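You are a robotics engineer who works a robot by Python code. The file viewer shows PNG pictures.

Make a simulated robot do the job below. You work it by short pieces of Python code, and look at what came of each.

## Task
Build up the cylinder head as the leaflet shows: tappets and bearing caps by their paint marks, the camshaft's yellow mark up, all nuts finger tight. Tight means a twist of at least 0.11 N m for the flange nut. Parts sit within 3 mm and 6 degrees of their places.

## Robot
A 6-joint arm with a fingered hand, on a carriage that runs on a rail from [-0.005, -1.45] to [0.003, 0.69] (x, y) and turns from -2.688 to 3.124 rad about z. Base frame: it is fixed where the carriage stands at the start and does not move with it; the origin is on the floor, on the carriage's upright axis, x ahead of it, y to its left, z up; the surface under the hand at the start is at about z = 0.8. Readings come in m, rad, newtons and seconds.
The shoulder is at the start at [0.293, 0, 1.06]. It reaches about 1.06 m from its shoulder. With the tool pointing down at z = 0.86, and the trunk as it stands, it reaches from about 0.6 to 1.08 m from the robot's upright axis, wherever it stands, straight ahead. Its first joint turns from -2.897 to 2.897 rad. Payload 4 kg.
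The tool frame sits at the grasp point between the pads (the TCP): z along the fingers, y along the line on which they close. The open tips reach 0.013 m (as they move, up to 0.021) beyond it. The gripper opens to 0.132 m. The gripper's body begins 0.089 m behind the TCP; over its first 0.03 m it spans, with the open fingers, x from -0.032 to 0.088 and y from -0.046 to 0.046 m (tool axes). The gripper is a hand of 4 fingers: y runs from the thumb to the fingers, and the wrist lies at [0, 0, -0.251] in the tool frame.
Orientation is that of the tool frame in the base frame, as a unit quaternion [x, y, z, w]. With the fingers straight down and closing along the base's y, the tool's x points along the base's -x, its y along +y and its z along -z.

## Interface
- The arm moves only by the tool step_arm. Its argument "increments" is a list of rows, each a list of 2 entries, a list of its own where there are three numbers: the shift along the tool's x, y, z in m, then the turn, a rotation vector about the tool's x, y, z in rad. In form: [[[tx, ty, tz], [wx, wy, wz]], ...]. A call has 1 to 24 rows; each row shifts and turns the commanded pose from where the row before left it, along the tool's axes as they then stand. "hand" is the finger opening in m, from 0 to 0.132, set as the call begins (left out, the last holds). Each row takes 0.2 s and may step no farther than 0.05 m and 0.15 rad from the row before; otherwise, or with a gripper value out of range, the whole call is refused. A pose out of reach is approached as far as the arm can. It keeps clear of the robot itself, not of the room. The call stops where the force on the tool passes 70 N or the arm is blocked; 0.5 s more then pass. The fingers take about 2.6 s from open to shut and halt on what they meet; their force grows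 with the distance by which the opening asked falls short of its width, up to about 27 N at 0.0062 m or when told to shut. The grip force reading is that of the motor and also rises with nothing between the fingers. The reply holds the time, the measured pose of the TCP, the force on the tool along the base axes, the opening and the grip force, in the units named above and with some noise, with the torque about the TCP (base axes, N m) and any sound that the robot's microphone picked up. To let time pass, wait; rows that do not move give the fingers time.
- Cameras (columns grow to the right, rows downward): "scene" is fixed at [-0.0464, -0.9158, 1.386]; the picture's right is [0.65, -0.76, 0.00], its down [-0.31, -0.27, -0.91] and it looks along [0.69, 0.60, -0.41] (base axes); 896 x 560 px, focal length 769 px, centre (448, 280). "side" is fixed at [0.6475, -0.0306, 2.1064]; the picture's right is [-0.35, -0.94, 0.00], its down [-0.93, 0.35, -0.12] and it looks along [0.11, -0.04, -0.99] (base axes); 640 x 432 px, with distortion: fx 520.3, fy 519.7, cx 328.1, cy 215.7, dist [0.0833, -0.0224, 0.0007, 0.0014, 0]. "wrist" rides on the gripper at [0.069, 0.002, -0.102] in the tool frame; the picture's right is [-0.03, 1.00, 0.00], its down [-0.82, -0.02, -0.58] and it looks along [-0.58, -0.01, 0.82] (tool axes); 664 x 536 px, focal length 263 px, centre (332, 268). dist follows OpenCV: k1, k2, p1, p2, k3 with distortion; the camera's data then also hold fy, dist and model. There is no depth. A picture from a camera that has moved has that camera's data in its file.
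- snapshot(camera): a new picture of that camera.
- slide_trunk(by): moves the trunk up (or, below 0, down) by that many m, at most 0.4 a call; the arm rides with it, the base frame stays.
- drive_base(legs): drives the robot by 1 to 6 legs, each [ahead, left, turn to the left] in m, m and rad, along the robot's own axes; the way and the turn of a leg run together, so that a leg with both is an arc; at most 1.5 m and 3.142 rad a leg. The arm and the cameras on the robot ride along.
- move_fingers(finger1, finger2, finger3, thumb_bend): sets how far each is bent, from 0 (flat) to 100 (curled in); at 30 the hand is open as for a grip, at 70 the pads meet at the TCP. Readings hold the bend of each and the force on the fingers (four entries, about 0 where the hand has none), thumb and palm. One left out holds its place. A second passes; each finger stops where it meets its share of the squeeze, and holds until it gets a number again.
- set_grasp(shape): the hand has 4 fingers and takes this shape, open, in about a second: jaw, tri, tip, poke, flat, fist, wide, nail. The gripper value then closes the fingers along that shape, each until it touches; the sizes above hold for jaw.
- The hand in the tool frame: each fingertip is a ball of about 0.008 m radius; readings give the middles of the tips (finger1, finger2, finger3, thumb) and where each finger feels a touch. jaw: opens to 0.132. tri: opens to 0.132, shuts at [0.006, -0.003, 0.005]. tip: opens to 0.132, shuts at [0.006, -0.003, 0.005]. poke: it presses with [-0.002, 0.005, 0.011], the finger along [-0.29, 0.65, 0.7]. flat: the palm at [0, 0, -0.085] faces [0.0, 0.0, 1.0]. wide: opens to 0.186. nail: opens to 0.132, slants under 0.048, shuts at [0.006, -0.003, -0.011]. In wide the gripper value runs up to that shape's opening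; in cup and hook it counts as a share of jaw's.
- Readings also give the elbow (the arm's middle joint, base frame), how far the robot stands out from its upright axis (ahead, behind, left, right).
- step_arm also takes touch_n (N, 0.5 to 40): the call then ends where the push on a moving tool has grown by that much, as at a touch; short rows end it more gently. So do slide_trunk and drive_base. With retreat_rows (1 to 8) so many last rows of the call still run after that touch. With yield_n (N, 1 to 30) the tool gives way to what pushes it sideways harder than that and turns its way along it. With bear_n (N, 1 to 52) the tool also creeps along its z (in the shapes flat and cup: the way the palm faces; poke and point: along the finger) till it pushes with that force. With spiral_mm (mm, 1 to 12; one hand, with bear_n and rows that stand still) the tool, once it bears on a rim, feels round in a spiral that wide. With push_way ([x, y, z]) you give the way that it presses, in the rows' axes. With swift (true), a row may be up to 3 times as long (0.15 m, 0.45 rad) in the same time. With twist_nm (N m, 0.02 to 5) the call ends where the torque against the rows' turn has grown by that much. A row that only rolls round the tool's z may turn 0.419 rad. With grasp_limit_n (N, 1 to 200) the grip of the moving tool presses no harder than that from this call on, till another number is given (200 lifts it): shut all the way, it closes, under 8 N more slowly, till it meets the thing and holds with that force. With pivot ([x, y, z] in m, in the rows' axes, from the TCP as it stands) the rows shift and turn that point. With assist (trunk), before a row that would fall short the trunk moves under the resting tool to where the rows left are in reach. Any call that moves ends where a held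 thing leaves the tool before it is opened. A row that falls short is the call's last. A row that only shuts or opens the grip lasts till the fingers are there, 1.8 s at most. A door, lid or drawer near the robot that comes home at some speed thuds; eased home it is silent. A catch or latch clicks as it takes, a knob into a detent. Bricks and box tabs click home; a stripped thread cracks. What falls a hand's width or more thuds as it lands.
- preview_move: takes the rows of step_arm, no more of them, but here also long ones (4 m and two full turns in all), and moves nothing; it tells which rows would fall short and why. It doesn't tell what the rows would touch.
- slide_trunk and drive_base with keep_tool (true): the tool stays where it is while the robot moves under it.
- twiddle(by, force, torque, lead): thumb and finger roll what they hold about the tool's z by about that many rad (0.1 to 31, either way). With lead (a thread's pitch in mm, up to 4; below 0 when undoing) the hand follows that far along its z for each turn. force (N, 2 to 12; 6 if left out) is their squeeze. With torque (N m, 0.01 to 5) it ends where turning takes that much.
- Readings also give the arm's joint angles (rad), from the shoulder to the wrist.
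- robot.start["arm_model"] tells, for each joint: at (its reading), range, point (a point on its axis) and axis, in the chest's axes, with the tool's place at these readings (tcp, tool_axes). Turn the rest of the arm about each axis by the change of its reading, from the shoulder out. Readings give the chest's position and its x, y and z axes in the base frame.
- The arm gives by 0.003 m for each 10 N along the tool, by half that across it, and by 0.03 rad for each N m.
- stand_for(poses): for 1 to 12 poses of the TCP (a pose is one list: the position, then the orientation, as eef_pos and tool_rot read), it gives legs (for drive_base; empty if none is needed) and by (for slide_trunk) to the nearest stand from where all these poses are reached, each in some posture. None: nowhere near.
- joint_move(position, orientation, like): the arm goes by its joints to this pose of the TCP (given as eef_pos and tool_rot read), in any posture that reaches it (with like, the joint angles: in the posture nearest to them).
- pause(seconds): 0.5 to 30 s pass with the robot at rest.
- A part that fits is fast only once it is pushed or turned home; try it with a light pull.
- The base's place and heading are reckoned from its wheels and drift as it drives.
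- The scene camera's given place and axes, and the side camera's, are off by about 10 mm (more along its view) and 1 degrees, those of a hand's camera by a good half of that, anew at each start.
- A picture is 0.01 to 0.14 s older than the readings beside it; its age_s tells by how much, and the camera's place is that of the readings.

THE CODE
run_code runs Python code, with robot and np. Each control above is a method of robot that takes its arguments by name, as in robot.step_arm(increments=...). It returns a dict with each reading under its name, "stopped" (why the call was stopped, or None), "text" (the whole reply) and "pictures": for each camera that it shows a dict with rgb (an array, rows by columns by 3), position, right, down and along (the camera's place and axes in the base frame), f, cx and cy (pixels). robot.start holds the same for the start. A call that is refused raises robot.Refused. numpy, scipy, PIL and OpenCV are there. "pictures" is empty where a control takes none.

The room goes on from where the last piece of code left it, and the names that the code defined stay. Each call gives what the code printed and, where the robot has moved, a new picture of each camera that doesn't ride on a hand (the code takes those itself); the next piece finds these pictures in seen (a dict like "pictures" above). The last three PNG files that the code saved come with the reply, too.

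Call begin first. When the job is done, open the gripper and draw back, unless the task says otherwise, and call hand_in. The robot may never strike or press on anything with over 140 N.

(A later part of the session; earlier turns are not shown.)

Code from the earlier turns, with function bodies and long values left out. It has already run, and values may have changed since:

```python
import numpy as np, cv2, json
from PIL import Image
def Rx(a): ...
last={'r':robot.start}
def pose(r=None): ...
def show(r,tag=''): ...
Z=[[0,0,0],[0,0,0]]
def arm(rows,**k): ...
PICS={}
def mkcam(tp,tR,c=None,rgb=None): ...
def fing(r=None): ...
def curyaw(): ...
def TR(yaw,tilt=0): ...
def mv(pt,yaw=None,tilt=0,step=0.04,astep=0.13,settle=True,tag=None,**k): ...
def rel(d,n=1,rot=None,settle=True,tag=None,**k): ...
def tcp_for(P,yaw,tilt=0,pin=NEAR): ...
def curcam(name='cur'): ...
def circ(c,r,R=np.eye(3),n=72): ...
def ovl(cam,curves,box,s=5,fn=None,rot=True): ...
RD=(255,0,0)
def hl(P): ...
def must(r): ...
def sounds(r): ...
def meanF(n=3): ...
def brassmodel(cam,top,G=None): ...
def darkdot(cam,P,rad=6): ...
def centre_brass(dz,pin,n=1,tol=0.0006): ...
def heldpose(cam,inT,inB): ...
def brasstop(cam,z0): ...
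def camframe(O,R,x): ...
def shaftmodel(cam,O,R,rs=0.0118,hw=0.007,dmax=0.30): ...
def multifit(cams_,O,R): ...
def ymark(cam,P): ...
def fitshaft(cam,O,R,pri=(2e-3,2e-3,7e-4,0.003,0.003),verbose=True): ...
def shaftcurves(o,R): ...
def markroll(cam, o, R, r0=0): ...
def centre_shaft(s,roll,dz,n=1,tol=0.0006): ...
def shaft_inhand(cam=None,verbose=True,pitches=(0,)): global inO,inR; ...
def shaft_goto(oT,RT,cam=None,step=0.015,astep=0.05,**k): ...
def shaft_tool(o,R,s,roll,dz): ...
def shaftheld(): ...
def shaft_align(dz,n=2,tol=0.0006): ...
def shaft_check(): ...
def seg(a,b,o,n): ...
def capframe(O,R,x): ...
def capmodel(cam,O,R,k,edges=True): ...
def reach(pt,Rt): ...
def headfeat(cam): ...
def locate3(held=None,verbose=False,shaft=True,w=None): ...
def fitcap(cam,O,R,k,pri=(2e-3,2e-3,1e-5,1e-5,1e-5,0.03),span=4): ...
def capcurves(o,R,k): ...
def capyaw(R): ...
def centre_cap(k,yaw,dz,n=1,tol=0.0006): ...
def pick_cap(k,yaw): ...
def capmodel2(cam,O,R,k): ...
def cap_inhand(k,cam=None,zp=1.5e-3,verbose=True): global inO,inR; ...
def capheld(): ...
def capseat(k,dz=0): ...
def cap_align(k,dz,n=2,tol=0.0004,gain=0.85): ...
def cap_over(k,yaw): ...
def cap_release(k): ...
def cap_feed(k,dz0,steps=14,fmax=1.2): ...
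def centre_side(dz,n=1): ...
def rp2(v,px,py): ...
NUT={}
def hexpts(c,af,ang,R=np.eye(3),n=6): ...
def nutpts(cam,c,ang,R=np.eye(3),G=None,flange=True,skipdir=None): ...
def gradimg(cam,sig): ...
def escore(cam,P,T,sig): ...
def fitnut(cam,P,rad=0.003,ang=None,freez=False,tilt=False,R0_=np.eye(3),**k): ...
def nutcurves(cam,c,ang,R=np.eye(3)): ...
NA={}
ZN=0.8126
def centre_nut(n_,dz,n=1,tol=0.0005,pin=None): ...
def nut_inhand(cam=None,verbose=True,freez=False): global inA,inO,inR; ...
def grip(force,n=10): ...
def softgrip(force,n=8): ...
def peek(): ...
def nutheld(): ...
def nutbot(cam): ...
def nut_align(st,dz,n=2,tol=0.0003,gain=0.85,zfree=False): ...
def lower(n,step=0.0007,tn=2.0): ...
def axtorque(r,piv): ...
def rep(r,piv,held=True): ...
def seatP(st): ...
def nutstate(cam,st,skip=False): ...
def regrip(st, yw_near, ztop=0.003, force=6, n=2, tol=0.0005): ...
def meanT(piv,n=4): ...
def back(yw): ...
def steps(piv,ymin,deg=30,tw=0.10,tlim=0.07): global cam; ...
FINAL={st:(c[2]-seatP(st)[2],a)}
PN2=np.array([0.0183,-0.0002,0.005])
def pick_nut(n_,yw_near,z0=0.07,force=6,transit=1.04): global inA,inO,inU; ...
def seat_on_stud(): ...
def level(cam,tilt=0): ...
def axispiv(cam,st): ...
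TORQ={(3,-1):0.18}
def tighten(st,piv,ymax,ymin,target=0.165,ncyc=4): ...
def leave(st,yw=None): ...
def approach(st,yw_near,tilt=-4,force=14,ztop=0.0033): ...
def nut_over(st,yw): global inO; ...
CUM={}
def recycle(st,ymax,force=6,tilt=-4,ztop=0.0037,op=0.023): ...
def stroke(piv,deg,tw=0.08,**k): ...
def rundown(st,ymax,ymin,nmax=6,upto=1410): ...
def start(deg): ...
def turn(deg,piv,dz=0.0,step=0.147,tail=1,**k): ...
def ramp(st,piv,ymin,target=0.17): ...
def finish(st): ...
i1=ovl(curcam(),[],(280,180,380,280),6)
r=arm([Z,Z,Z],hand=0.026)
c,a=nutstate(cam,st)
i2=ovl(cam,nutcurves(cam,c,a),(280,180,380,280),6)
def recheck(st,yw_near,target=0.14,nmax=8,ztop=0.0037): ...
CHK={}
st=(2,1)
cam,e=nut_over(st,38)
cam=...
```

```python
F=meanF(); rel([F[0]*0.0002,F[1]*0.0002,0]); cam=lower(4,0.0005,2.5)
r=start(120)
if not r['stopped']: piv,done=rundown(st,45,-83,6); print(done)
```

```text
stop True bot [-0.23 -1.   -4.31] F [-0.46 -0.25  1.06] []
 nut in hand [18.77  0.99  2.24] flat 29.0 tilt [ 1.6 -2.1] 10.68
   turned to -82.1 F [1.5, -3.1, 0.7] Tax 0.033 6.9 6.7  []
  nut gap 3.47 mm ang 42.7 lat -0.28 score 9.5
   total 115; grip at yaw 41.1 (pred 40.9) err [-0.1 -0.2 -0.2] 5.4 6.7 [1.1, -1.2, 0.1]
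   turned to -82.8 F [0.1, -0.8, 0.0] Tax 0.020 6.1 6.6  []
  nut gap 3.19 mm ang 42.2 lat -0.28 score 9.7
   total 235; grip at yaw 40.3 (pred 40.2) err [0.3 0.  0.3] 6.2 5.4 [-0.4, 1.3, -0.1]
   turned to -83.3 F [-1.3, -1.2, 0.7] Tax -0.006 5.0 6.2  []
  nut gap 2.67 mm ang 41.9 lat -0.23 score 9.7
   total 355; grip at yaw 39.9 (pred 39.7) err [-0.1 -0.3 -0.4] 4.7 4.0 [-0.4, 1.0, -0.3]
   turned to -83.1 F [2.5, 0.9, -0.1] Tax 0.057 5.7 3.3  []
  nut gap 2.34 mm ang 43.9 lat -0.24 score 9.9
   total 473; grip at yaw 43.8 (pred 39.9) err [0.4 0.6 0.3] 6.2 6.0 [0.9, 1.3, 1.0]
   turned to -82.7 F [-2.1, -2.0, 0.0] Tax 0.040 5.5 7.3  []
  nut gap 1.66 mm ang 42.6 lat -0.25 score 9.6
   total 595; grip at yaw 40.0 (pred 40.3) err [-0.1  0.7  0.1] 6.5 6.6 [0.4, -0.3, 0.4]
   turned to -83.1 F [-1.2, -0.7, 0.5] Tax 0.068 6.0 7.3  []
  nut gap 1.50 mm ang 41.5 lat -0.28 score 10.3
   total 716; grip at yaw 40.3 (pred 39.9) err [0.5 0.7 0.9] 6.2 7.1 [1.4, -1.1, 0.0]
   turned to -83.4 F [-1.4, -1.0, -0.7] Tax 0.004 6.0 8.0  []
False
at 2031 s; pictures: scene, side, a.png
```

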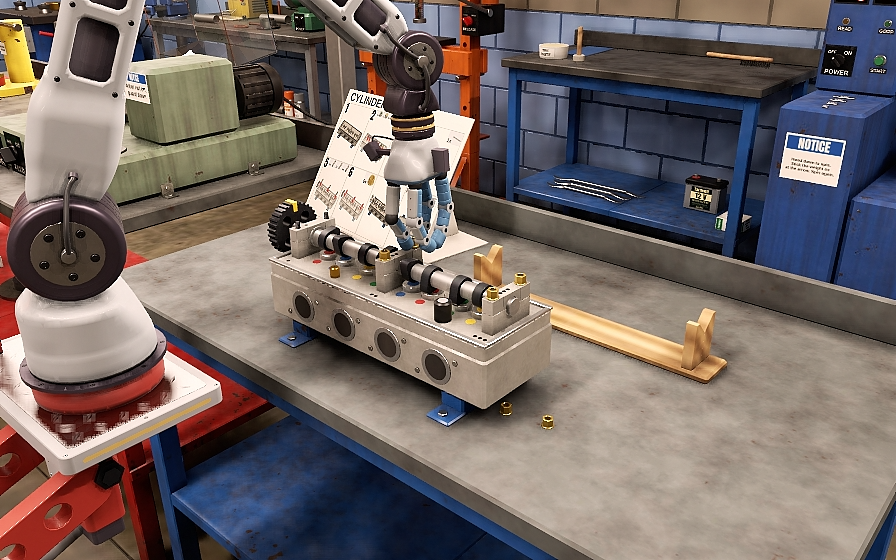

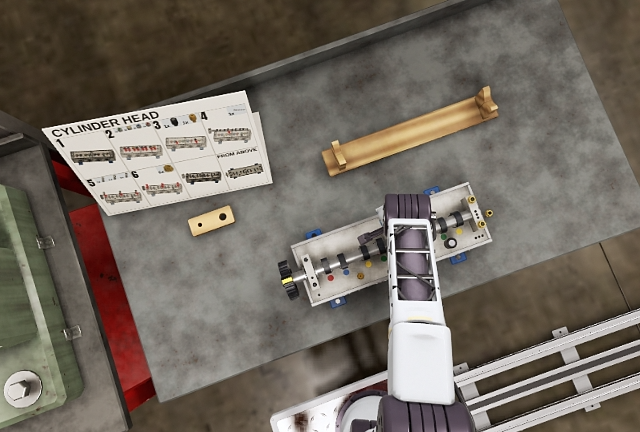

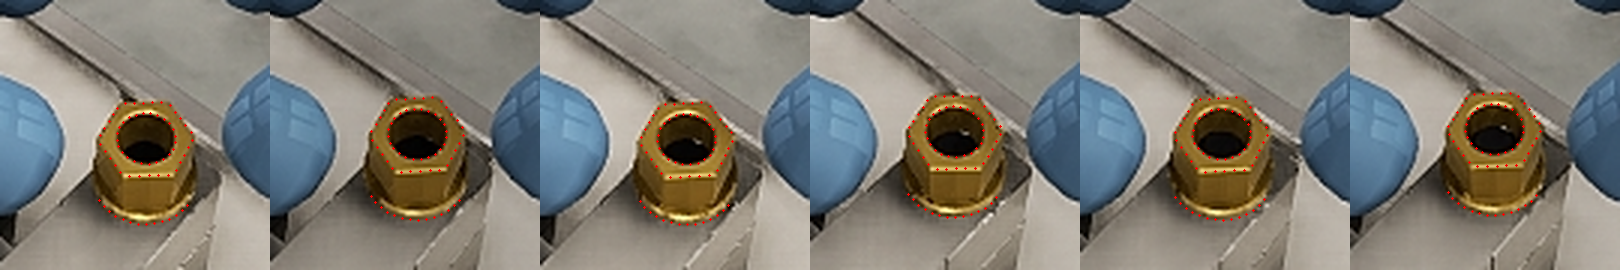

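```python
piv,done=rundown(st,45,-83,7,upto=1435); print(done,curyaw())
```

```text
nut gap 1.04 mm ang 39.4 lat -0.22 score 10.0
   total 838; grip at yaw 39.9 (pred 39.6) err [-0.1  0.1 -0.2] 5.0 3.8 [-0.1, 0.3, 0.2]
   turned to -83.6 F [3.0, 0.5, 0.2] Tax 0.005 6.1 3.3  []
  nut gap 0.58 mm ang 42.3 lat -0.18 score 10.0
   total 955; grip at yaw 39.7 (pred 39.4) err [ 0.7  0.2 -0.3] 4.6 4.6 [-0.1, -0.1, 0.2]
   turned to -83.0 F [0.0, -1.9, 0.4] Tax 0.025 4.5 5.3  []
  nut gap 0.19 mm ang 44.6 lat -0.25 score 9.9
   total 1073; grip at yaw 44.3 (pred 40.0) err [0.  0.  0.1] 4.7 3.6 [-0.3, 1.0, 0.0]
   turned to -83.2 F [0.3, -1.0, 0.1] Tax 0.013 4.3 4.5  []
  nut gap -0.51 mm ang 39.3 lat -0.28 score 10.0
   total 1198; grip at yaw 40.1 (pred 39.8) err [-0.2  0.3  0.3] 6.1 5.3 [-0.8, -1.4, -0.4]
   turned to -83.4 F [2.2, 0.6, 3.6] Tax 0.030 11.1 5.1  []
  nut gap -0.65 mm ang 39.6 lat -0.24 score 10.1
   total 1318; grip at yaw 40.1 (pred 39.6) err [-0.3  0.1 -0. ] 4.6 4.5 [-0.2, 0.6, -0.1]
   turned to -77.4 F [1.6, 0.0, 0.1] Tax 0.018 6.8 4.5  []
  nut gap -1.02 mm ang 46.3 lat -0.18 score 9.5
   total 1431; grip at yaw -14.3 (pred -14.4) err [ 0.2  0.1 -0.1] 5.6 6.2 [0.3, -1.1, -0.1]
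True -14.256889795403803
at 2107 s; pictures: scene, side, a.png
```

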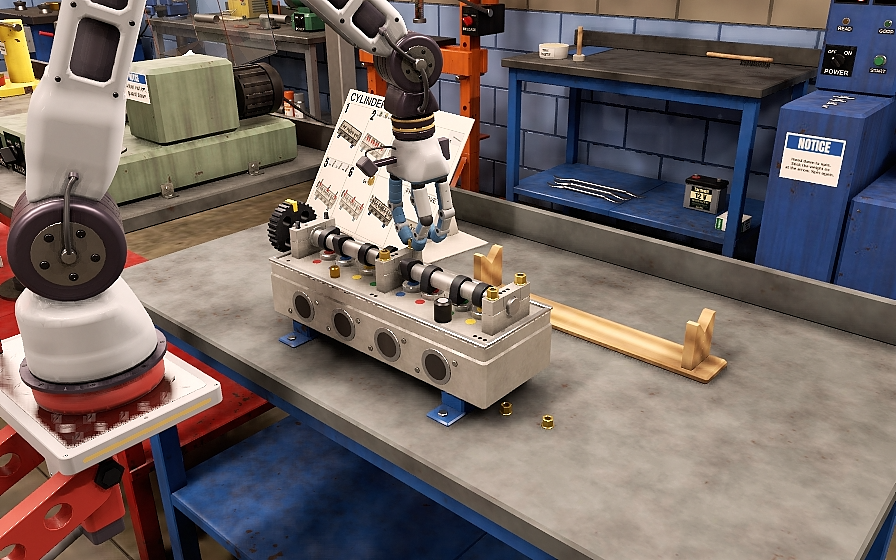

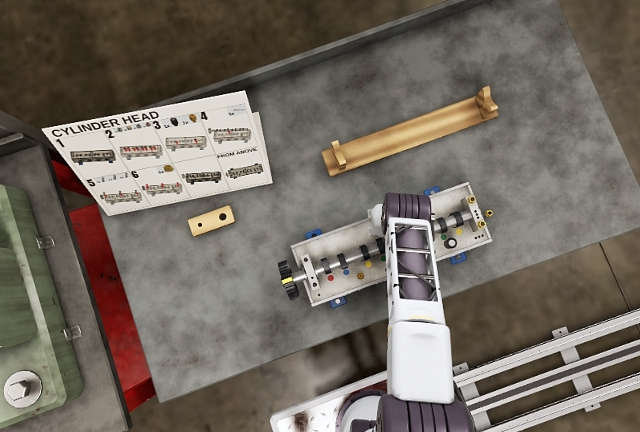

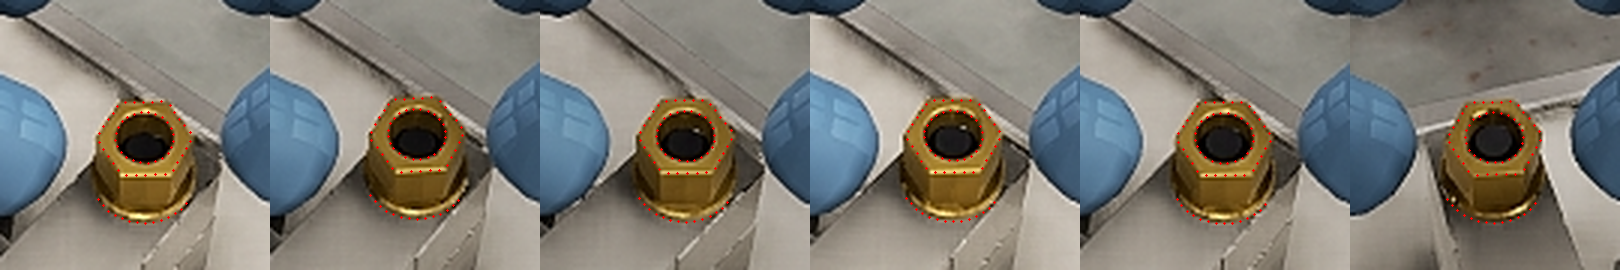

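```python
softgrip(16); t=ramp(st,piv,-40,target=0.16)
if not t:
    piv,gap,a=recycle(st,35,force=20,ztop=0.0037); t=ramp(st,piv,-42,target=0.16)
if t: finish(st)
```

```text
T0 0.021 [ 0.5 -0.5  0.2]
   yaw -26.4 hand total 1443 T 0.017 [-0.4 -1.5  0.2] 14.5 16.2  []
   yaw -38.1 hand total 1455 T 0.039 [ 1.2  0.4 -0.3] 16.1 15.1  []
  nut gap -1.28 mm ang 28.9 lat -0.15 score 9.8
   total 1448; grip at yaw 29.0 (pred 24.9) err [0.  0.1 0.3] 16.2 16.8 [0.6, -1.1, -0.4]
   T0 0.014 [ 0.  -0.2 -0.5]
   yaw 17.1 hand total 1460 T 0.040 [-1.3 -1.2 -0.2] 16.4 17.0  []
   yaw 4.9 hand total 1472 T 0.088 [-2.6 -0.6 -0.6] 17.4 17.5  []
   yaw -0.8 hand total 1478 T 0.100 [-2.6 -1.2 -0.1] 17.8 19.0  []
   yaw -6.9 hand total 1484 T 0.128 [-0.6 -0.5 -0.1] 18.3 18.9  []
   yaw -12.9 hand total 1490 T 0.122 [-1.1 -1.  -0.2] 17.7 18.1  []
   yaw -18.5 hand total 1496 T 0.150 [-0.1 -2.2  0.4] 17.8 20.0  []
   yaw -24.4 hand total 1502 T 0.155 [-0.6 -2.  -0.2] 18.0 20.1  []
   yaw -30.6 hand total 1508 T 0.190 [-0.8 -2.9  0. ] 18.6 21.3  []
   confirm 0.175
  nut gap -0.85 mm ang 44.6 lat 0.10 score 10.2
final total 1493 0.175
at 2158 s; pictures: scene, side, a.png, b.png
```

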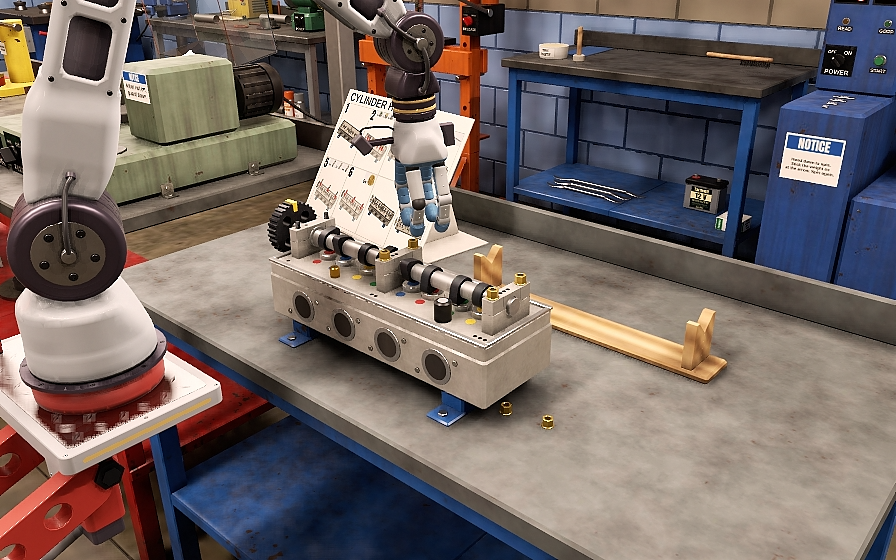

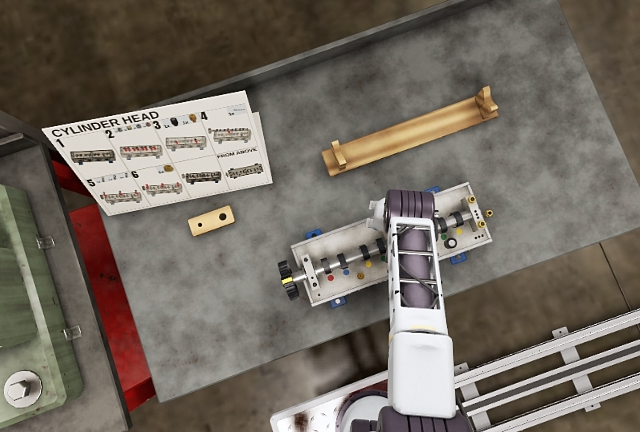

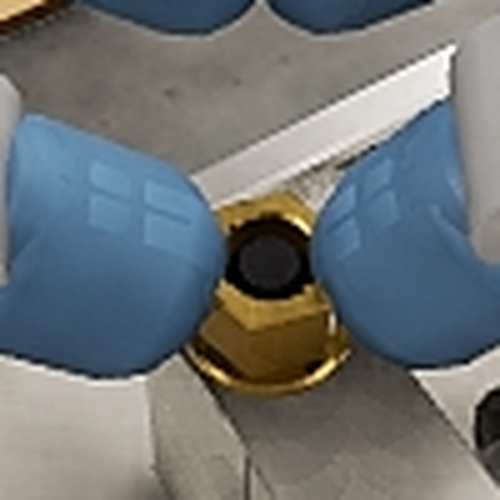

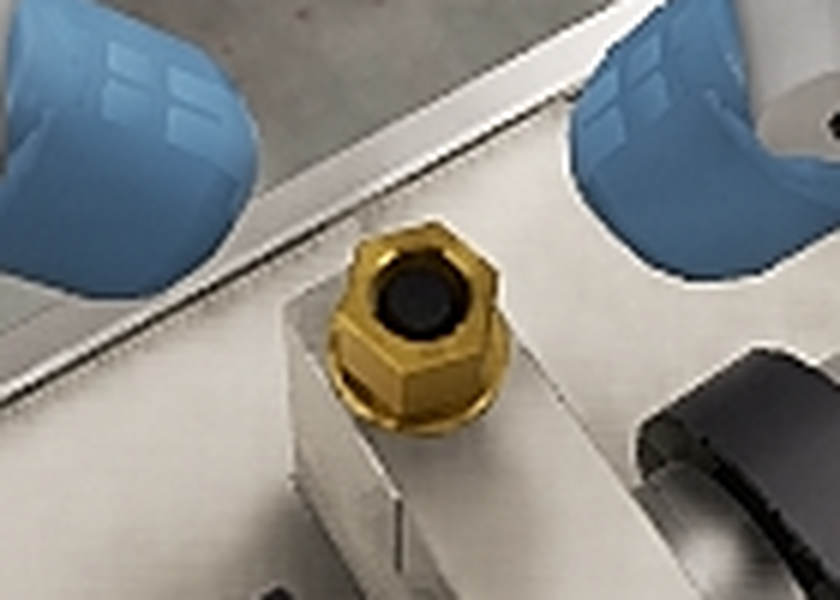

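```python
p,R=pose(); must(rel([0,0,1.06-p[2]],n=3,settle=False))
must(mv([0.66,-0.50,1.06],-130,0,hand=0.024,settle=False))
must(mv([0.66,-0.53,1.0],-270,0,settle=False))
r=must(mv(tcp_for([0.655,-0.50,0.86],-270,-25,PN2),-270,-25)); print(r['joint angles'])
cam=curcam(); Image.fromarray(cam['rgb'][::-1,::-1]).save('b.png')
cv=[]
for n_ in 'BF':
    c,a,_,s=fitnut(cam,np.array([*NUT[n_][:2],ZN])); print(n_,c,a,s); cv+=nutcurves(cam,c,a)
ovl(cam,cv,(230,130,430,300),5,fn='a.png');
```

```text
[1.021, 0.922, 0.0, 1.262, 0.229, 1.342, 2.023]
B [ 0.6583 -0.4573  0.8126] 7.970502132535273 10.23
F [ 0.6482 -0.3982  0.8126] 44.66241105361044 9.09
at 2168 s; pictures: scene, side, b.png, a.png
```

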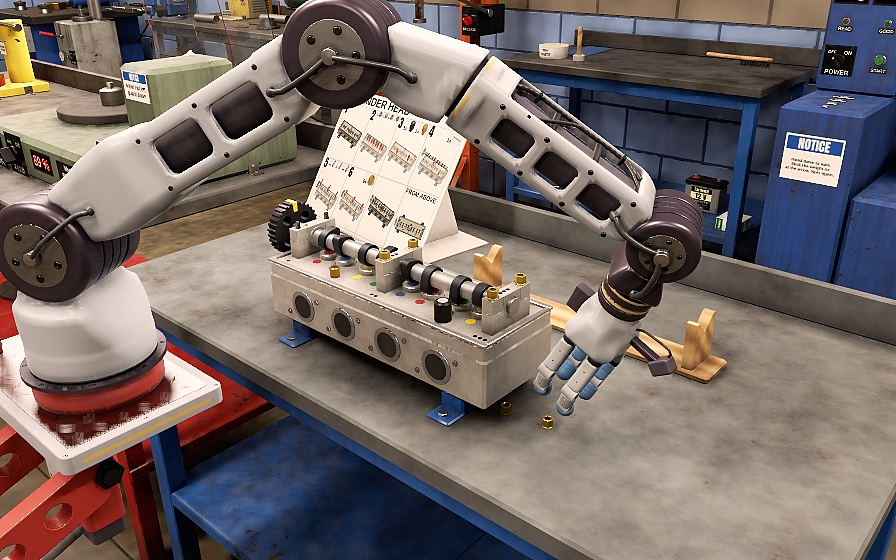

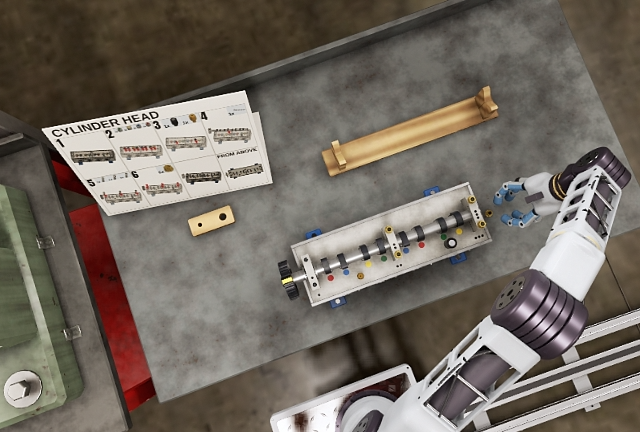

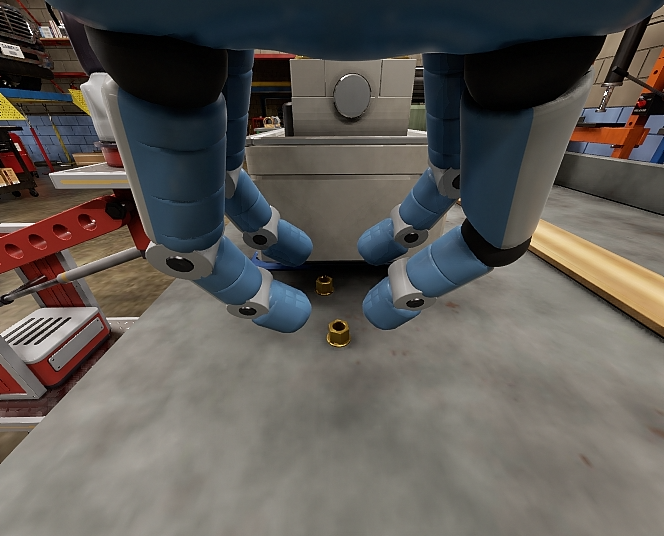

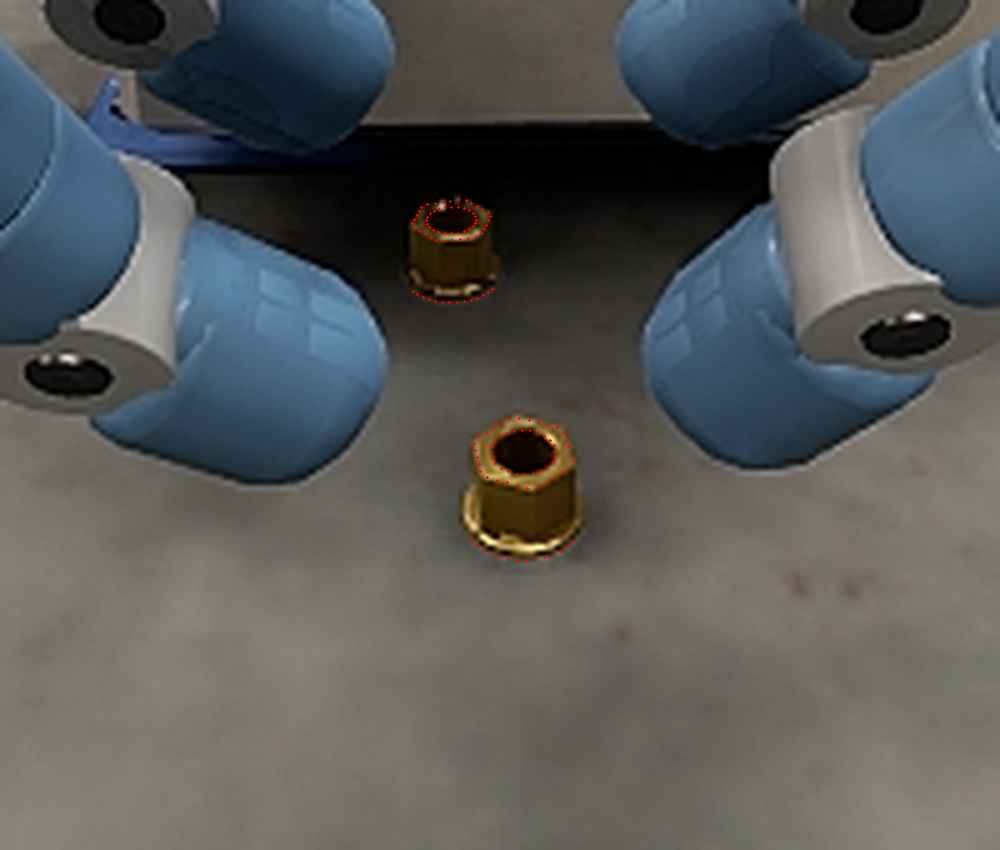

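```python
PICS['wallA']=cam
yw=-288; tl=-22; n_='B'
must(mv(tcp_for(NUT[n_]+[0,-0.012,0.03],yw,tl,PN2),yw,tl,touch_n=4))
must(mv(tcp_for(NUT[n_]+[0,0,0.014],yw,tl,PN2),yw,tl,touch_n=3))
cam,c,a=centre_nut(n_,0.014,pin=PN2); PICS['wallB']=cam
must(rel([0,0,-0.011],n=3,touch_n=3)); cam,c,a=centre_nut(n_,0.002,n=2,pin=PN2); print(c,a)
ovl(cam,nutcurves(cam,c,a),(270,130,390,285),6,fn='a.png'); fing()
```

```text
err [-0.28  0.37  0.5 ] 24.9 10.07
 err [-0.07  0.46  0.05] 25.9 9.61
 err [ 0.55 -0.57 -1.8 ] 27.3 10.63
 err [-0.04 -0.63  0.87] 26.3 10.72
 err [ 0.91  0.3  -0.3 ] 25.8 10.77
[ 0.6584 -0.4585  0.8126] 7.774851660865313
 w 0.0229 g 0.0 tip bend [63.0, 63.0, 63.0, 63.0] tips [[18.2, 19.9, 5.1], [-17.9, 19.4, 5.0], [-17.6, -20.1, 4.9], [18.6, -19.3, 6.3]] ff [0.0, 0.0, 0.0, 0.0, 0.0, 0.1]
at 2174 s; pictures: scene, side, a.png
```

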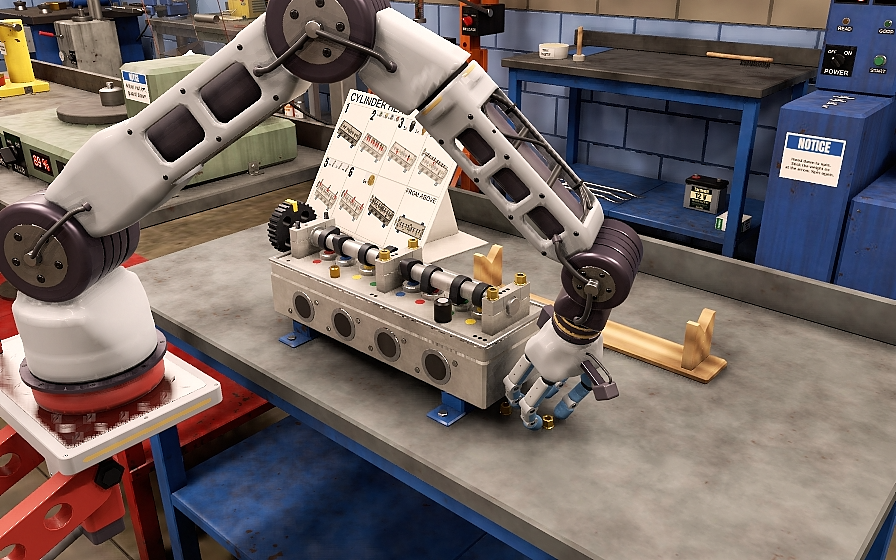

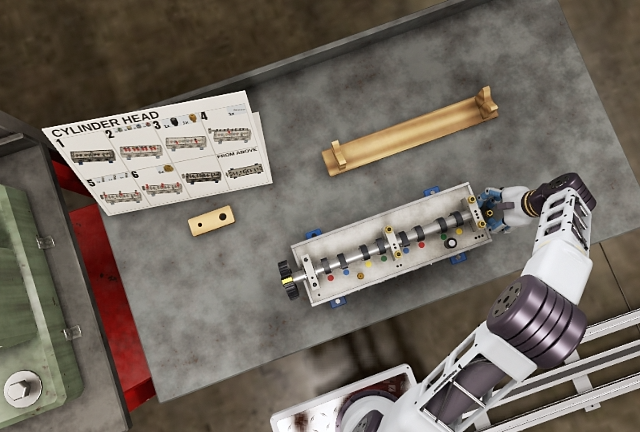

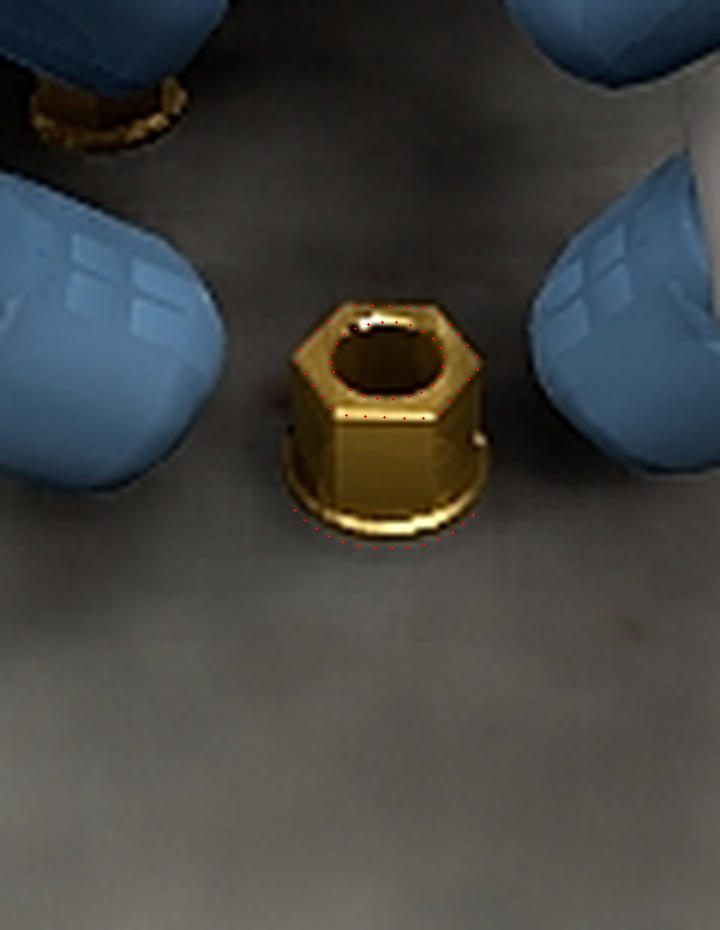

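```python
rel([0.0006,0.0004,-0.0043],n=5,touch_n=2.5); cam0,c,a=centre_nut(n_,-0.0025,n=1,tol=0.0012,pin=PN2); print(meanF())
ims=[ovl(cam0,nutcurves(cam0,c,a),(280,185,380,275),4)]
arm([Z,Z],hand=0.015,grasp_limit_n=5); softgrip(5); print(last['r']['finger forces'],last['r'].get('touch'))
ims.append(ovl(curcam(),[],(280,185,380,275),4)); z0=pose()[0][2]
ff=last['r']['finger forces']
if min(ff[0],ff[4])>2:
    must(rel([0,-0.003,0.006],n=3,touch_n=4)); ff=last['r']['finger forces']; print(ff,last['r']['touch']); ims.append(ovl(curcam(),[],(280,185,380,275),4))
Image.fromarray(np.hstack(ims)).save('a.png')
```

```text
err [-0.87  0.29 -0.08] 27.2 9.93
[-0.21  0.25 -0.08]
[4.4, 0.0, 0.1, 0.0, 4.5, 0.0] [[0.0184, 0.0069, 0.0048], None, None, [0.0174, -0.0064, 0.0048]]
[4.4, 0.0, 0.0, 0.1, 4.5, 0.1] [[0.0189, 0.0069, 0.0054], None, None, [0.0173, -0.0064, 0.0047]]
at 2180 s; pictures: scene, side, a.png
```

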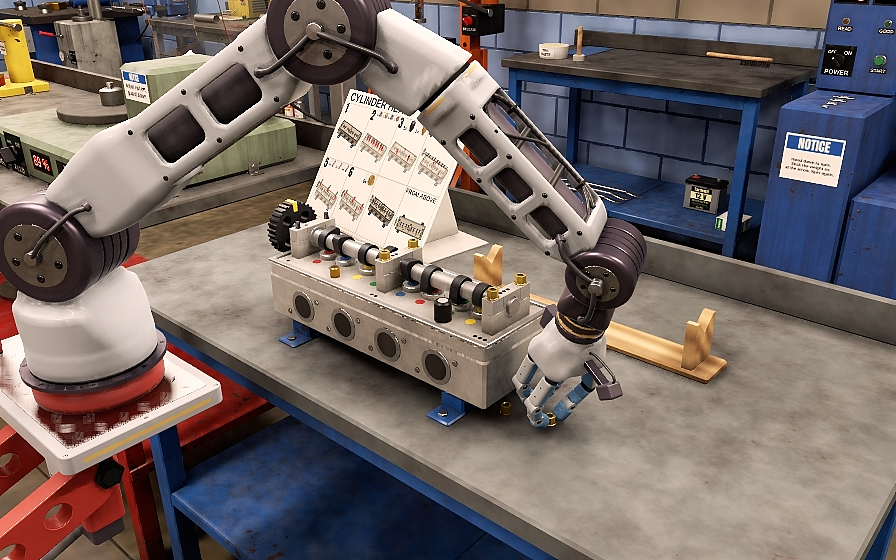

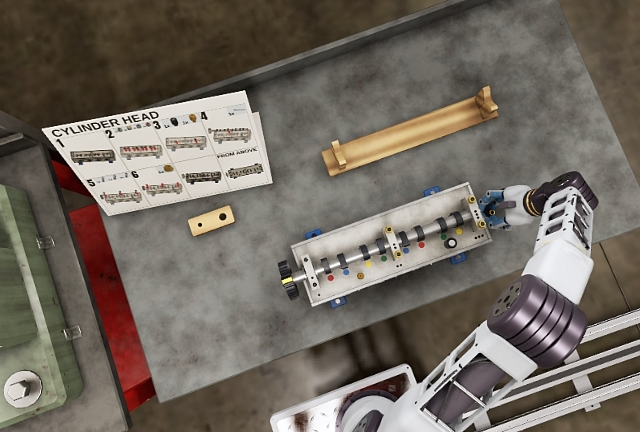

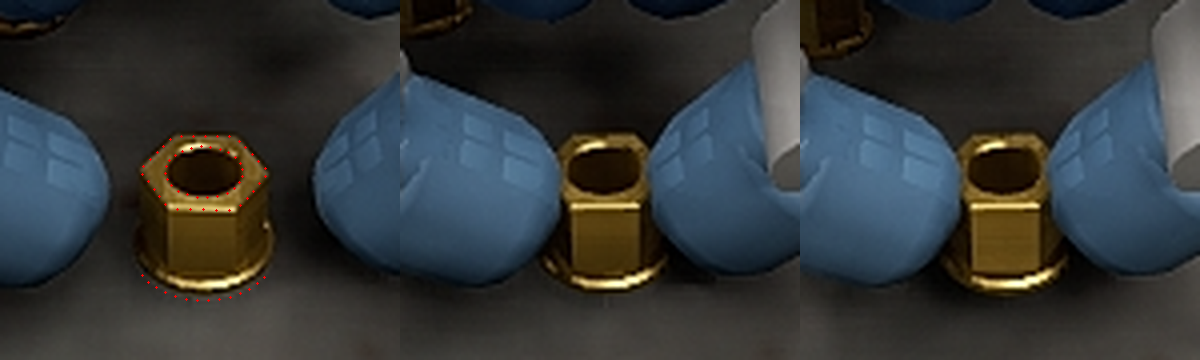

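```python
must(rel([0,-0.10,0.003],n=5)); ff=last['r']['finger forces']; print(ff)
p,R=pose(); r=arm([[list(R.T@[0,0,-0.001]),[0,0,0]]]*12+[Z],touch_n=2.0); show(r); print(z0)
arm([Z,Z],hand=0.024); must(rel([0,-0.003,0.02],n=4)); p,R=pose(); P=p+R@PN2
cam=curcam(); c,a,_,s=fitnut(cam,np.array([P[0],P[1]+0.003,ZN])); print(c,a,s); NUT['B']=c; NA['B']=a
must(rel([0,0,0.08],n=3,settle=False))
pick_nut('B',-110,transit=0.92)
```

```text
[4.3, 0.0, 0.1, 0.0, 4.4, 0.0]
 t 2184.7 p [ 0.6617 -0.5483  0.8212] rpy [ -0.28 -21.9   72.16] F [-0.7, -0.3, 1.0] T [-0.01, 0.0, 0.04] w 0.0054 g 4.7 stop stopped in row 13: the force on the tool changed by as much as was asked; the commanded pose now lies on the row's line, as far along as the tool got
0.8216
[ 0.6567 -0.5613  0.8126] 9.746208287915463 10.57
[ 0.6578 -0.5597  0.8126] 12.447732445451173 14.24
 err [-0.51  0.54 -1.11] 28.6 14.48
 err [ 0.34 -0.21  1.45] 29.3 14.8
 err [ 0.56  0.06 -0.56] 28.9 14.42
 err [-0.02 -0.26 -0.26] 28.7 14.83
 err [-0.24  1.32  1.7 ] 29.0 13.56
 err [-0.66 -1.11 -1.26] 28.5 14.49
[5.3, 0.0, 0.1, 0.0, 5.3, 0.0] [[0.0191, 0.0075, 0.0053], None, None, [0.0182, -0.0057, 0.0055]]
 before [17.04 -0.5   3.76] 28.45831473123583
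 nut in hand [17.03  0.78  3.76] flat 29.5 tilt [-3.1  2.2] 12.56
[5.3, 0.0, 0.0, 0.0, 5.5, 0.0] [[0.0188, 0.0069, 0.0054], None, None, [0.018, -0.0053, 0.0051]]
at 2206 s; pictures: scene, side, a.png
```

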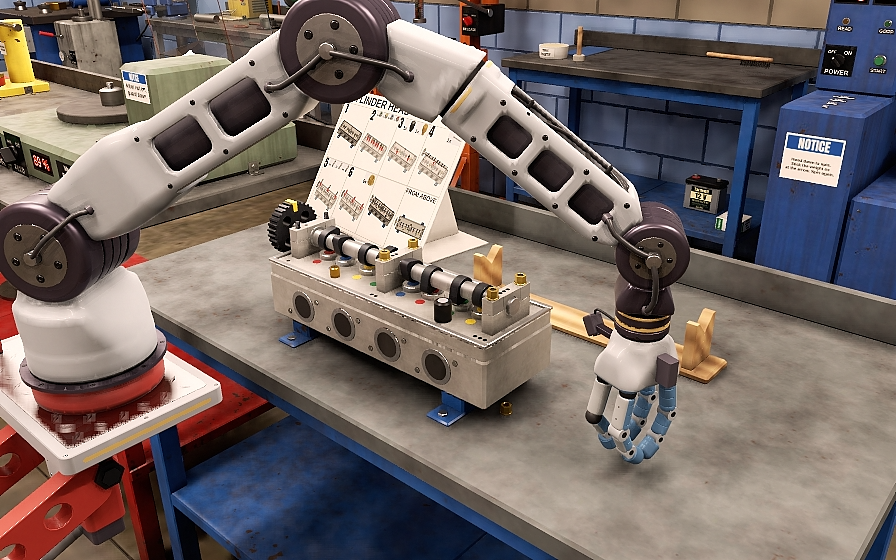

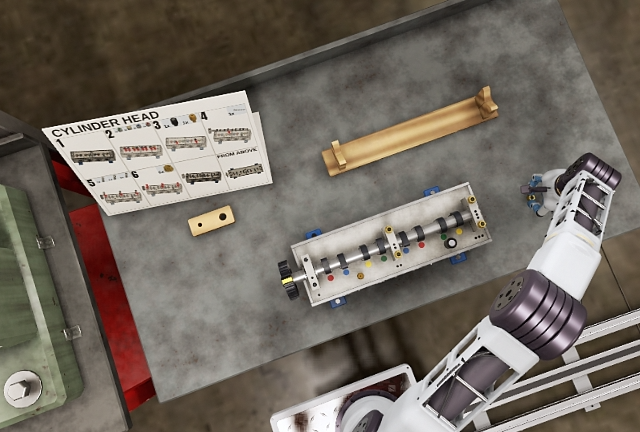

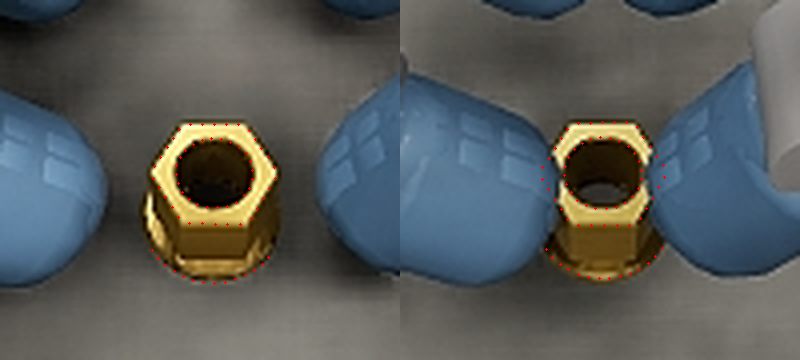

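```python
inO=np.array([0.0173,0.00078,0.0032])
c0=mkcam(np.zeros(3),np.eye(3))
def ray_x(u,v,x):
    d=c0['right']*(u-332)/c0['f']+c0['down']*(v-268)/c0['f']+c0['along']; t=(x-c0['position'][0])/d[0]; return c0['position']+t*d
for nm,(u,v) in dict(f_dist=(247,311),f_mid=(180,264),t_dist=(415,303),t_mid=(490,252)).items(): print(nm,np.round(ray_x(664-u,536-v,0.027)*1000,1))
def fingerballs(op=0.023):
    out=[]
    for x in (0.018,-0.018):
        for s in (1,-1):
            h=op/2+0.008; ch=np.array([[x,s*h,0.005],[x,s*(h+0.003),0.006],[x,s*(h+0.018),-0.003],[x,s*(h+0.036),-0.027],[x,s*0.04,-0.09]]); rr=[0.0085,0.0088,0.010,0.012,0.013]
            for i in range(4):
                for t in np.linspace(0,1,6): out.append([*(ch[i]*(1-t)+ch[i+1]*t),rr[i]*(1-t)+rr[i+1]*t])
    return np.array(out)
def gearclear(st,yw,tilt,gap=0.0,op=0.023):
    B=fingerballs(op); T=tcp_for(seatP(st)+[0,0,-0.0006+gap],yw,tilt,np.array([0.0182,0,0.0037])); P=np.array([hl(q) for q in B[:,:3]@TR(yw,tilt).T+T])
    rad=np.hypot(P[:,0],P[:,2]-0.0276)-0.044; ax=np.maximum(0.2355-P[:,1],P[:,1]-0.255)
    d=np.where((rad>0)&(ax>0),np.hypot(rad,ax),np.maximum(rad,ax))-B[:,3]
    o=hl(seatP((st[0],-st[1]))); rad=np.hypot(P[:,0]-o[0],P[:,1]-o[1])-0.0078; ax=P[:,2]-o[2]; d2=np.where((rad>0)&(ax>0),np.hypot(rad,ax),np.maximum(rad,ax))-B[:,3]
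    return round(d.min()*1000,1),round(d2.min()*1000,1)
for st_ in ((1,-1),(1,1)):
    for tl in (0,-4): print(st_,tl,[(y,)+tuple(map(float,gearclear(st_,y,tl))) for y in (range(-30,-215,-15) if st_[1]<0 else range(30,-160,-15))])
```

```text
f_dist [ 27.  35. -11.]
f_mid [ 27.   46.2 -41.7]
t_dist [ 27.  -28.7 -15.3]
t_mid [ 27.  -41.9 -45.4]
(1, -1) 0 [(-30, -5.4, -2.9), (-45, -0.7, -5.8), (-60, 8.2, -1.0), (-75, 18.9, 6.8), (-90, 30.1, 3.8), (-105, 29.3, 6.9), (-120, 23.4, 14.7), (-135, 16.7, 23.9), (-150, 9.3, 33.1), (-165, 2.1, 40.0), (-180, -4.3, 45.0), (-195, -6.6, 40.2), (-210, -5.6, 33.4)]
(1, -1) -4 [(-30, -5.8, -2.1), (-45, -1.4, -3.7), (-60, 7.2, 0.7), (-75, 17.8, 7.3), (-90, 29.2, 3.8), (-105, 29.4, 6.4), (-120, 23.4, 14.0), (-135, 16.5, 23.5), (-150, 9.0, 32.9), (-165, 1.7, 40.1), (-180, -4.5, 45.1), (-195, -6.9, 40.3), (-210, -5.3, 33.2)]
(1, 1) 0 [(30, -5.5, 33.1), (15, -6.7, 40.0), (0, -4.4, 45.0), (-15, 1.8, 40.2), (-30, 9.0, 33.4), (-45, 16.4, 24.3), (-60, 23.2, 15.0), (-75, 29.1, 7.1), (-90, 30.5, 3.8), (-105, 19.3, 6.6), (-120, 8.6, -0.7), (-135, -0.4, -5.7), (-150, -5.3, -3.1)]
(1, 1) -4 [(30, -5.3, 32.9), (15, -7.0, 40.1), (0, -4.7, 45.1), (-15, 1.5, 40.3), (-30, 8.7, 33.2), (-45, 16.2, 23.8), (-60, 23.2, 14.3), (-75, 29.2, 6.6), (-90, 29.6, 3.8), (-105, 18.2, 7.1), (-120, 7.6, 1.0), (-135, -1.2, -3.6), (-150, -5.6, -2.2)]
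at 2206 s; pictures: none, as the robot has not moved
```

```python
def fingerballs(op=0.023):
    out=[]
    for x in (0.018,-0.018):
        for s in (1,-1):
            h=op/2+0.008; ch=np.array([[x,s*h,0.005],[x,s*(h+0.003),0.006],[x,s*(h+0.0145),-0.011],[x,s*(h+0.026),-0.042],[x,s*0.04,-0.09]]); rr=[0.0085,0.0088,0.0105,0.0125,0.013]
            for i in range(4):
                for t in np.linspace(0,1,6): out.append([*(ch[i]*(1-t)+ch[i+1]*t),rr[i]*(1-t)+rr[i+1]*t])
    return np.array(out)
for st_ in ((1,-1),(1,1)):
    for op in (0.023,0.012): print(st_,op,[(y,)+tuple(map(float,gearclear(st_,y,-4,op=op))) for y in (range(-40,-200,-10) if st_[1]<0 else range(20,-150,-10))])
cam=curcam(); B=fingerballs(0.0115); B=B[B[:,0]>0]; cv=[]
for b in B[[0,5,8,11,14,17,24,29,32,35,38,41]]:
    P=cam['tp']+cam['tR']@b[:3]; v=P-cam['position']; v/=np.linalg.norm(v); u=np.cross(v,cam['right']); u/=np.linalg.norm(u); cv.append((circ(P,b[3],np.c_[u,np.cross(v,u),v]),RD))
ovl(cam,cv,(130,170,530,400),3,fn='a.png');
```

```text
(1, -1) 0.023 [(-40, 3.8, -1.4), (-50, 7.7, 1.9), (-60, 12.2, 7.1), (-70, 17.5, 13.4), (-80, 23.3, 12.2), (-90, 29.2, 11.0), (-100, 31.3, 11.6), (-110, 27.5, 14.0), (-120, 23.7, 17.8), (-130, 19.6, 22.5), (-140, 15.5, 27.6), (-150, 11.5, 32.8), (-160, 7.7, 37.6), (-170, 4.5, 41.8), (-180, 1.9, 45.1), (-190, 0.3, 42.0)]
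(1, -1) 0.012 [(-40, 8.1, 2.4), (-50, 11.0, 6.2), (-60, 14.8, 11.3), (-70, 19.2, 17.2), (-80, 24.1, 16.4), (-90, 29.2, 15.4), (-100, 30.7, 15.8), (-110, 27.7, 17.6), (-120, 24.4, 20.6), (-130, 20.9, 24.3), (-140, 17.3, 28.6), (-150, 13.9, 33.0), (-160, 10.6, 37.1), (-170, 7.9, 40.9), (-180, 5.7, 43.6), (-190, 4.7, 41.1)]
(1, 1) 0.023 [(20, 0.2, 37.6), (10, 0.3, 41.8), (0, 1.8, 45.1), (-10, 4.3, 42.0), (-20, 7.5, 37.9), (-30, 11.3, 33.0), (-40, 15.3, 27.9), (-50, 19.4, 22.8), (-60, 23.5, 18.1), (-70, 27.3, 14.2), (-80, 31.1, 11.7), (-90, 29.5, 11.0), (-100, 23.6, 12.1), (-110, 17.8, 13.8), (-120, 12.4, 7.5), (-130, 7.9, 2.2), (-140, 4.0, -1.2)]
(1, 1) 0.012 [(20, 5.0, 37.1), (10, 4.7, 40.9), (0, 5.6, 43.6), (-10, 7.7, 41.1), (-20, 10.5, 37.4), (-30, 13.7, 33.2), (-40, 17.1, 28.9), (-50, 20.7, 24.6), (-60, 24.2, 20.7), (-70, 27.5, 17.7), (-80, 30.5, 15.9), (-90, 29.4, 15.4), (-100, 24.4, 16.3), (-110, 19.5, 17.5), (-120, 15.0, 11.5), (-130, 11.1, 6.4), (-140, 8.2, 2.6)]
at 2206 s; pictures: a.png
```

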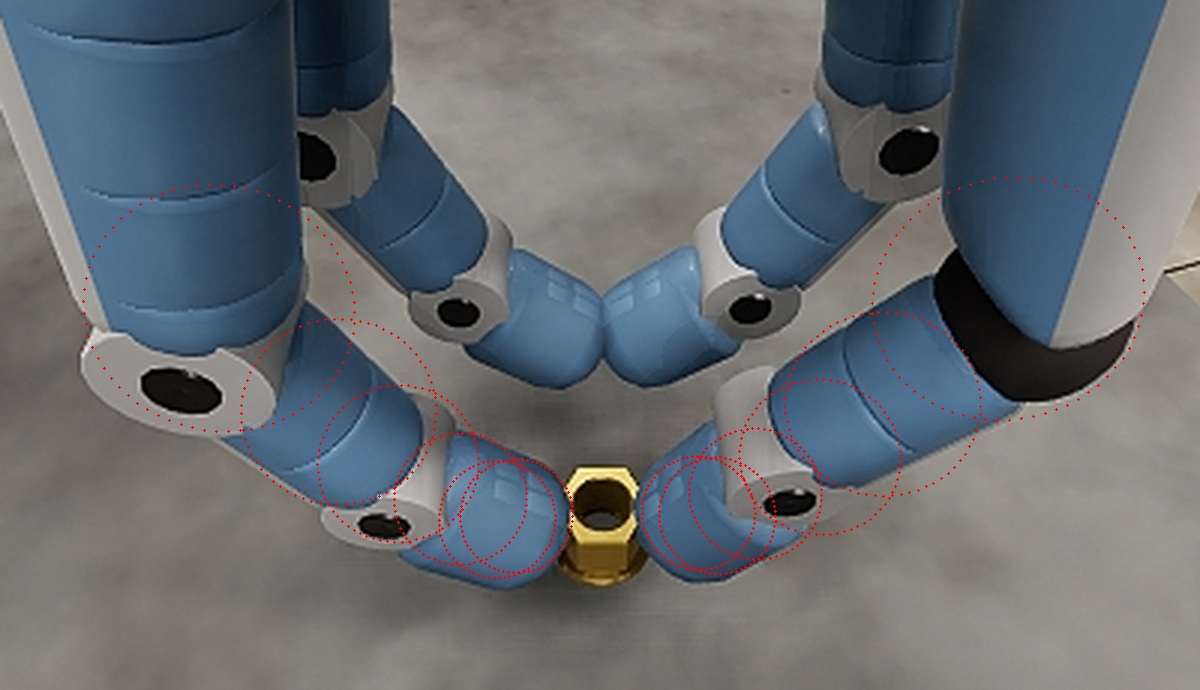

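```python
st=(1,-1); cam,e=nut_over(st,-62)
if e<0.0009: cam,d=seat_on_stud()
```

```text
nut in hand [17.21  1.06  3.2 ] flat 28.6 tilt [0.3 0.4] 12.25
 nut err [  4.21  -1.7  -23.04] [0.14 0.18] (43, 52, 0.13)
 nut err [-0.51  0.76 -3.63] [ 0.06 -0.11] (34, 47, 0.13)
 nut err [ -0.52   0.77 -16.57] [ 0.06 -0.11] (35, 48, 0.14)
 nut err [-0.2  -0.1  -3.35] [ 0.08 -0.11] (29, 31, 0.12)
 nut in hand [17.19  1.09  3.2 ] flat 29.2 tilt [-2.5 -0.6] 12.6
 nut err [-0.21 -0.11 -8.36] [ 0.08 -0.11] (29, 31, 0.12)
 nut err [ 0.37  0.49 -2.91] [ 0.07 -0.1 ] (29, 32, 0.13)
 nut err [-0.3  -0.13  0.19] [ 0.1  -0.13] (29, 33, 0.23)
 nut in hand [17.19  1.01  3.2 ] flat 28.2 tilt [-2.3 -0.7] 13.33
[4.9, 0.0, 0.1, 0.0, 5.0, 0.0]
 stop False bot [-0.17  0.09 -5.31] F [0.18 0.79 0.46] []
 nut in hand [17.28  1.19  3.2 ] flat -29.4 tilt [-2.6  1.3] 12.89
[5.6, 0.0, 0.0, 0.0, 5.2, 0.0] [[0.0181, 0.0079, 0.0048], None, None, [0.0177, -0.0053, 0.0053]]
at 2218 s; pictures: scene, side, b.png, a.png
```

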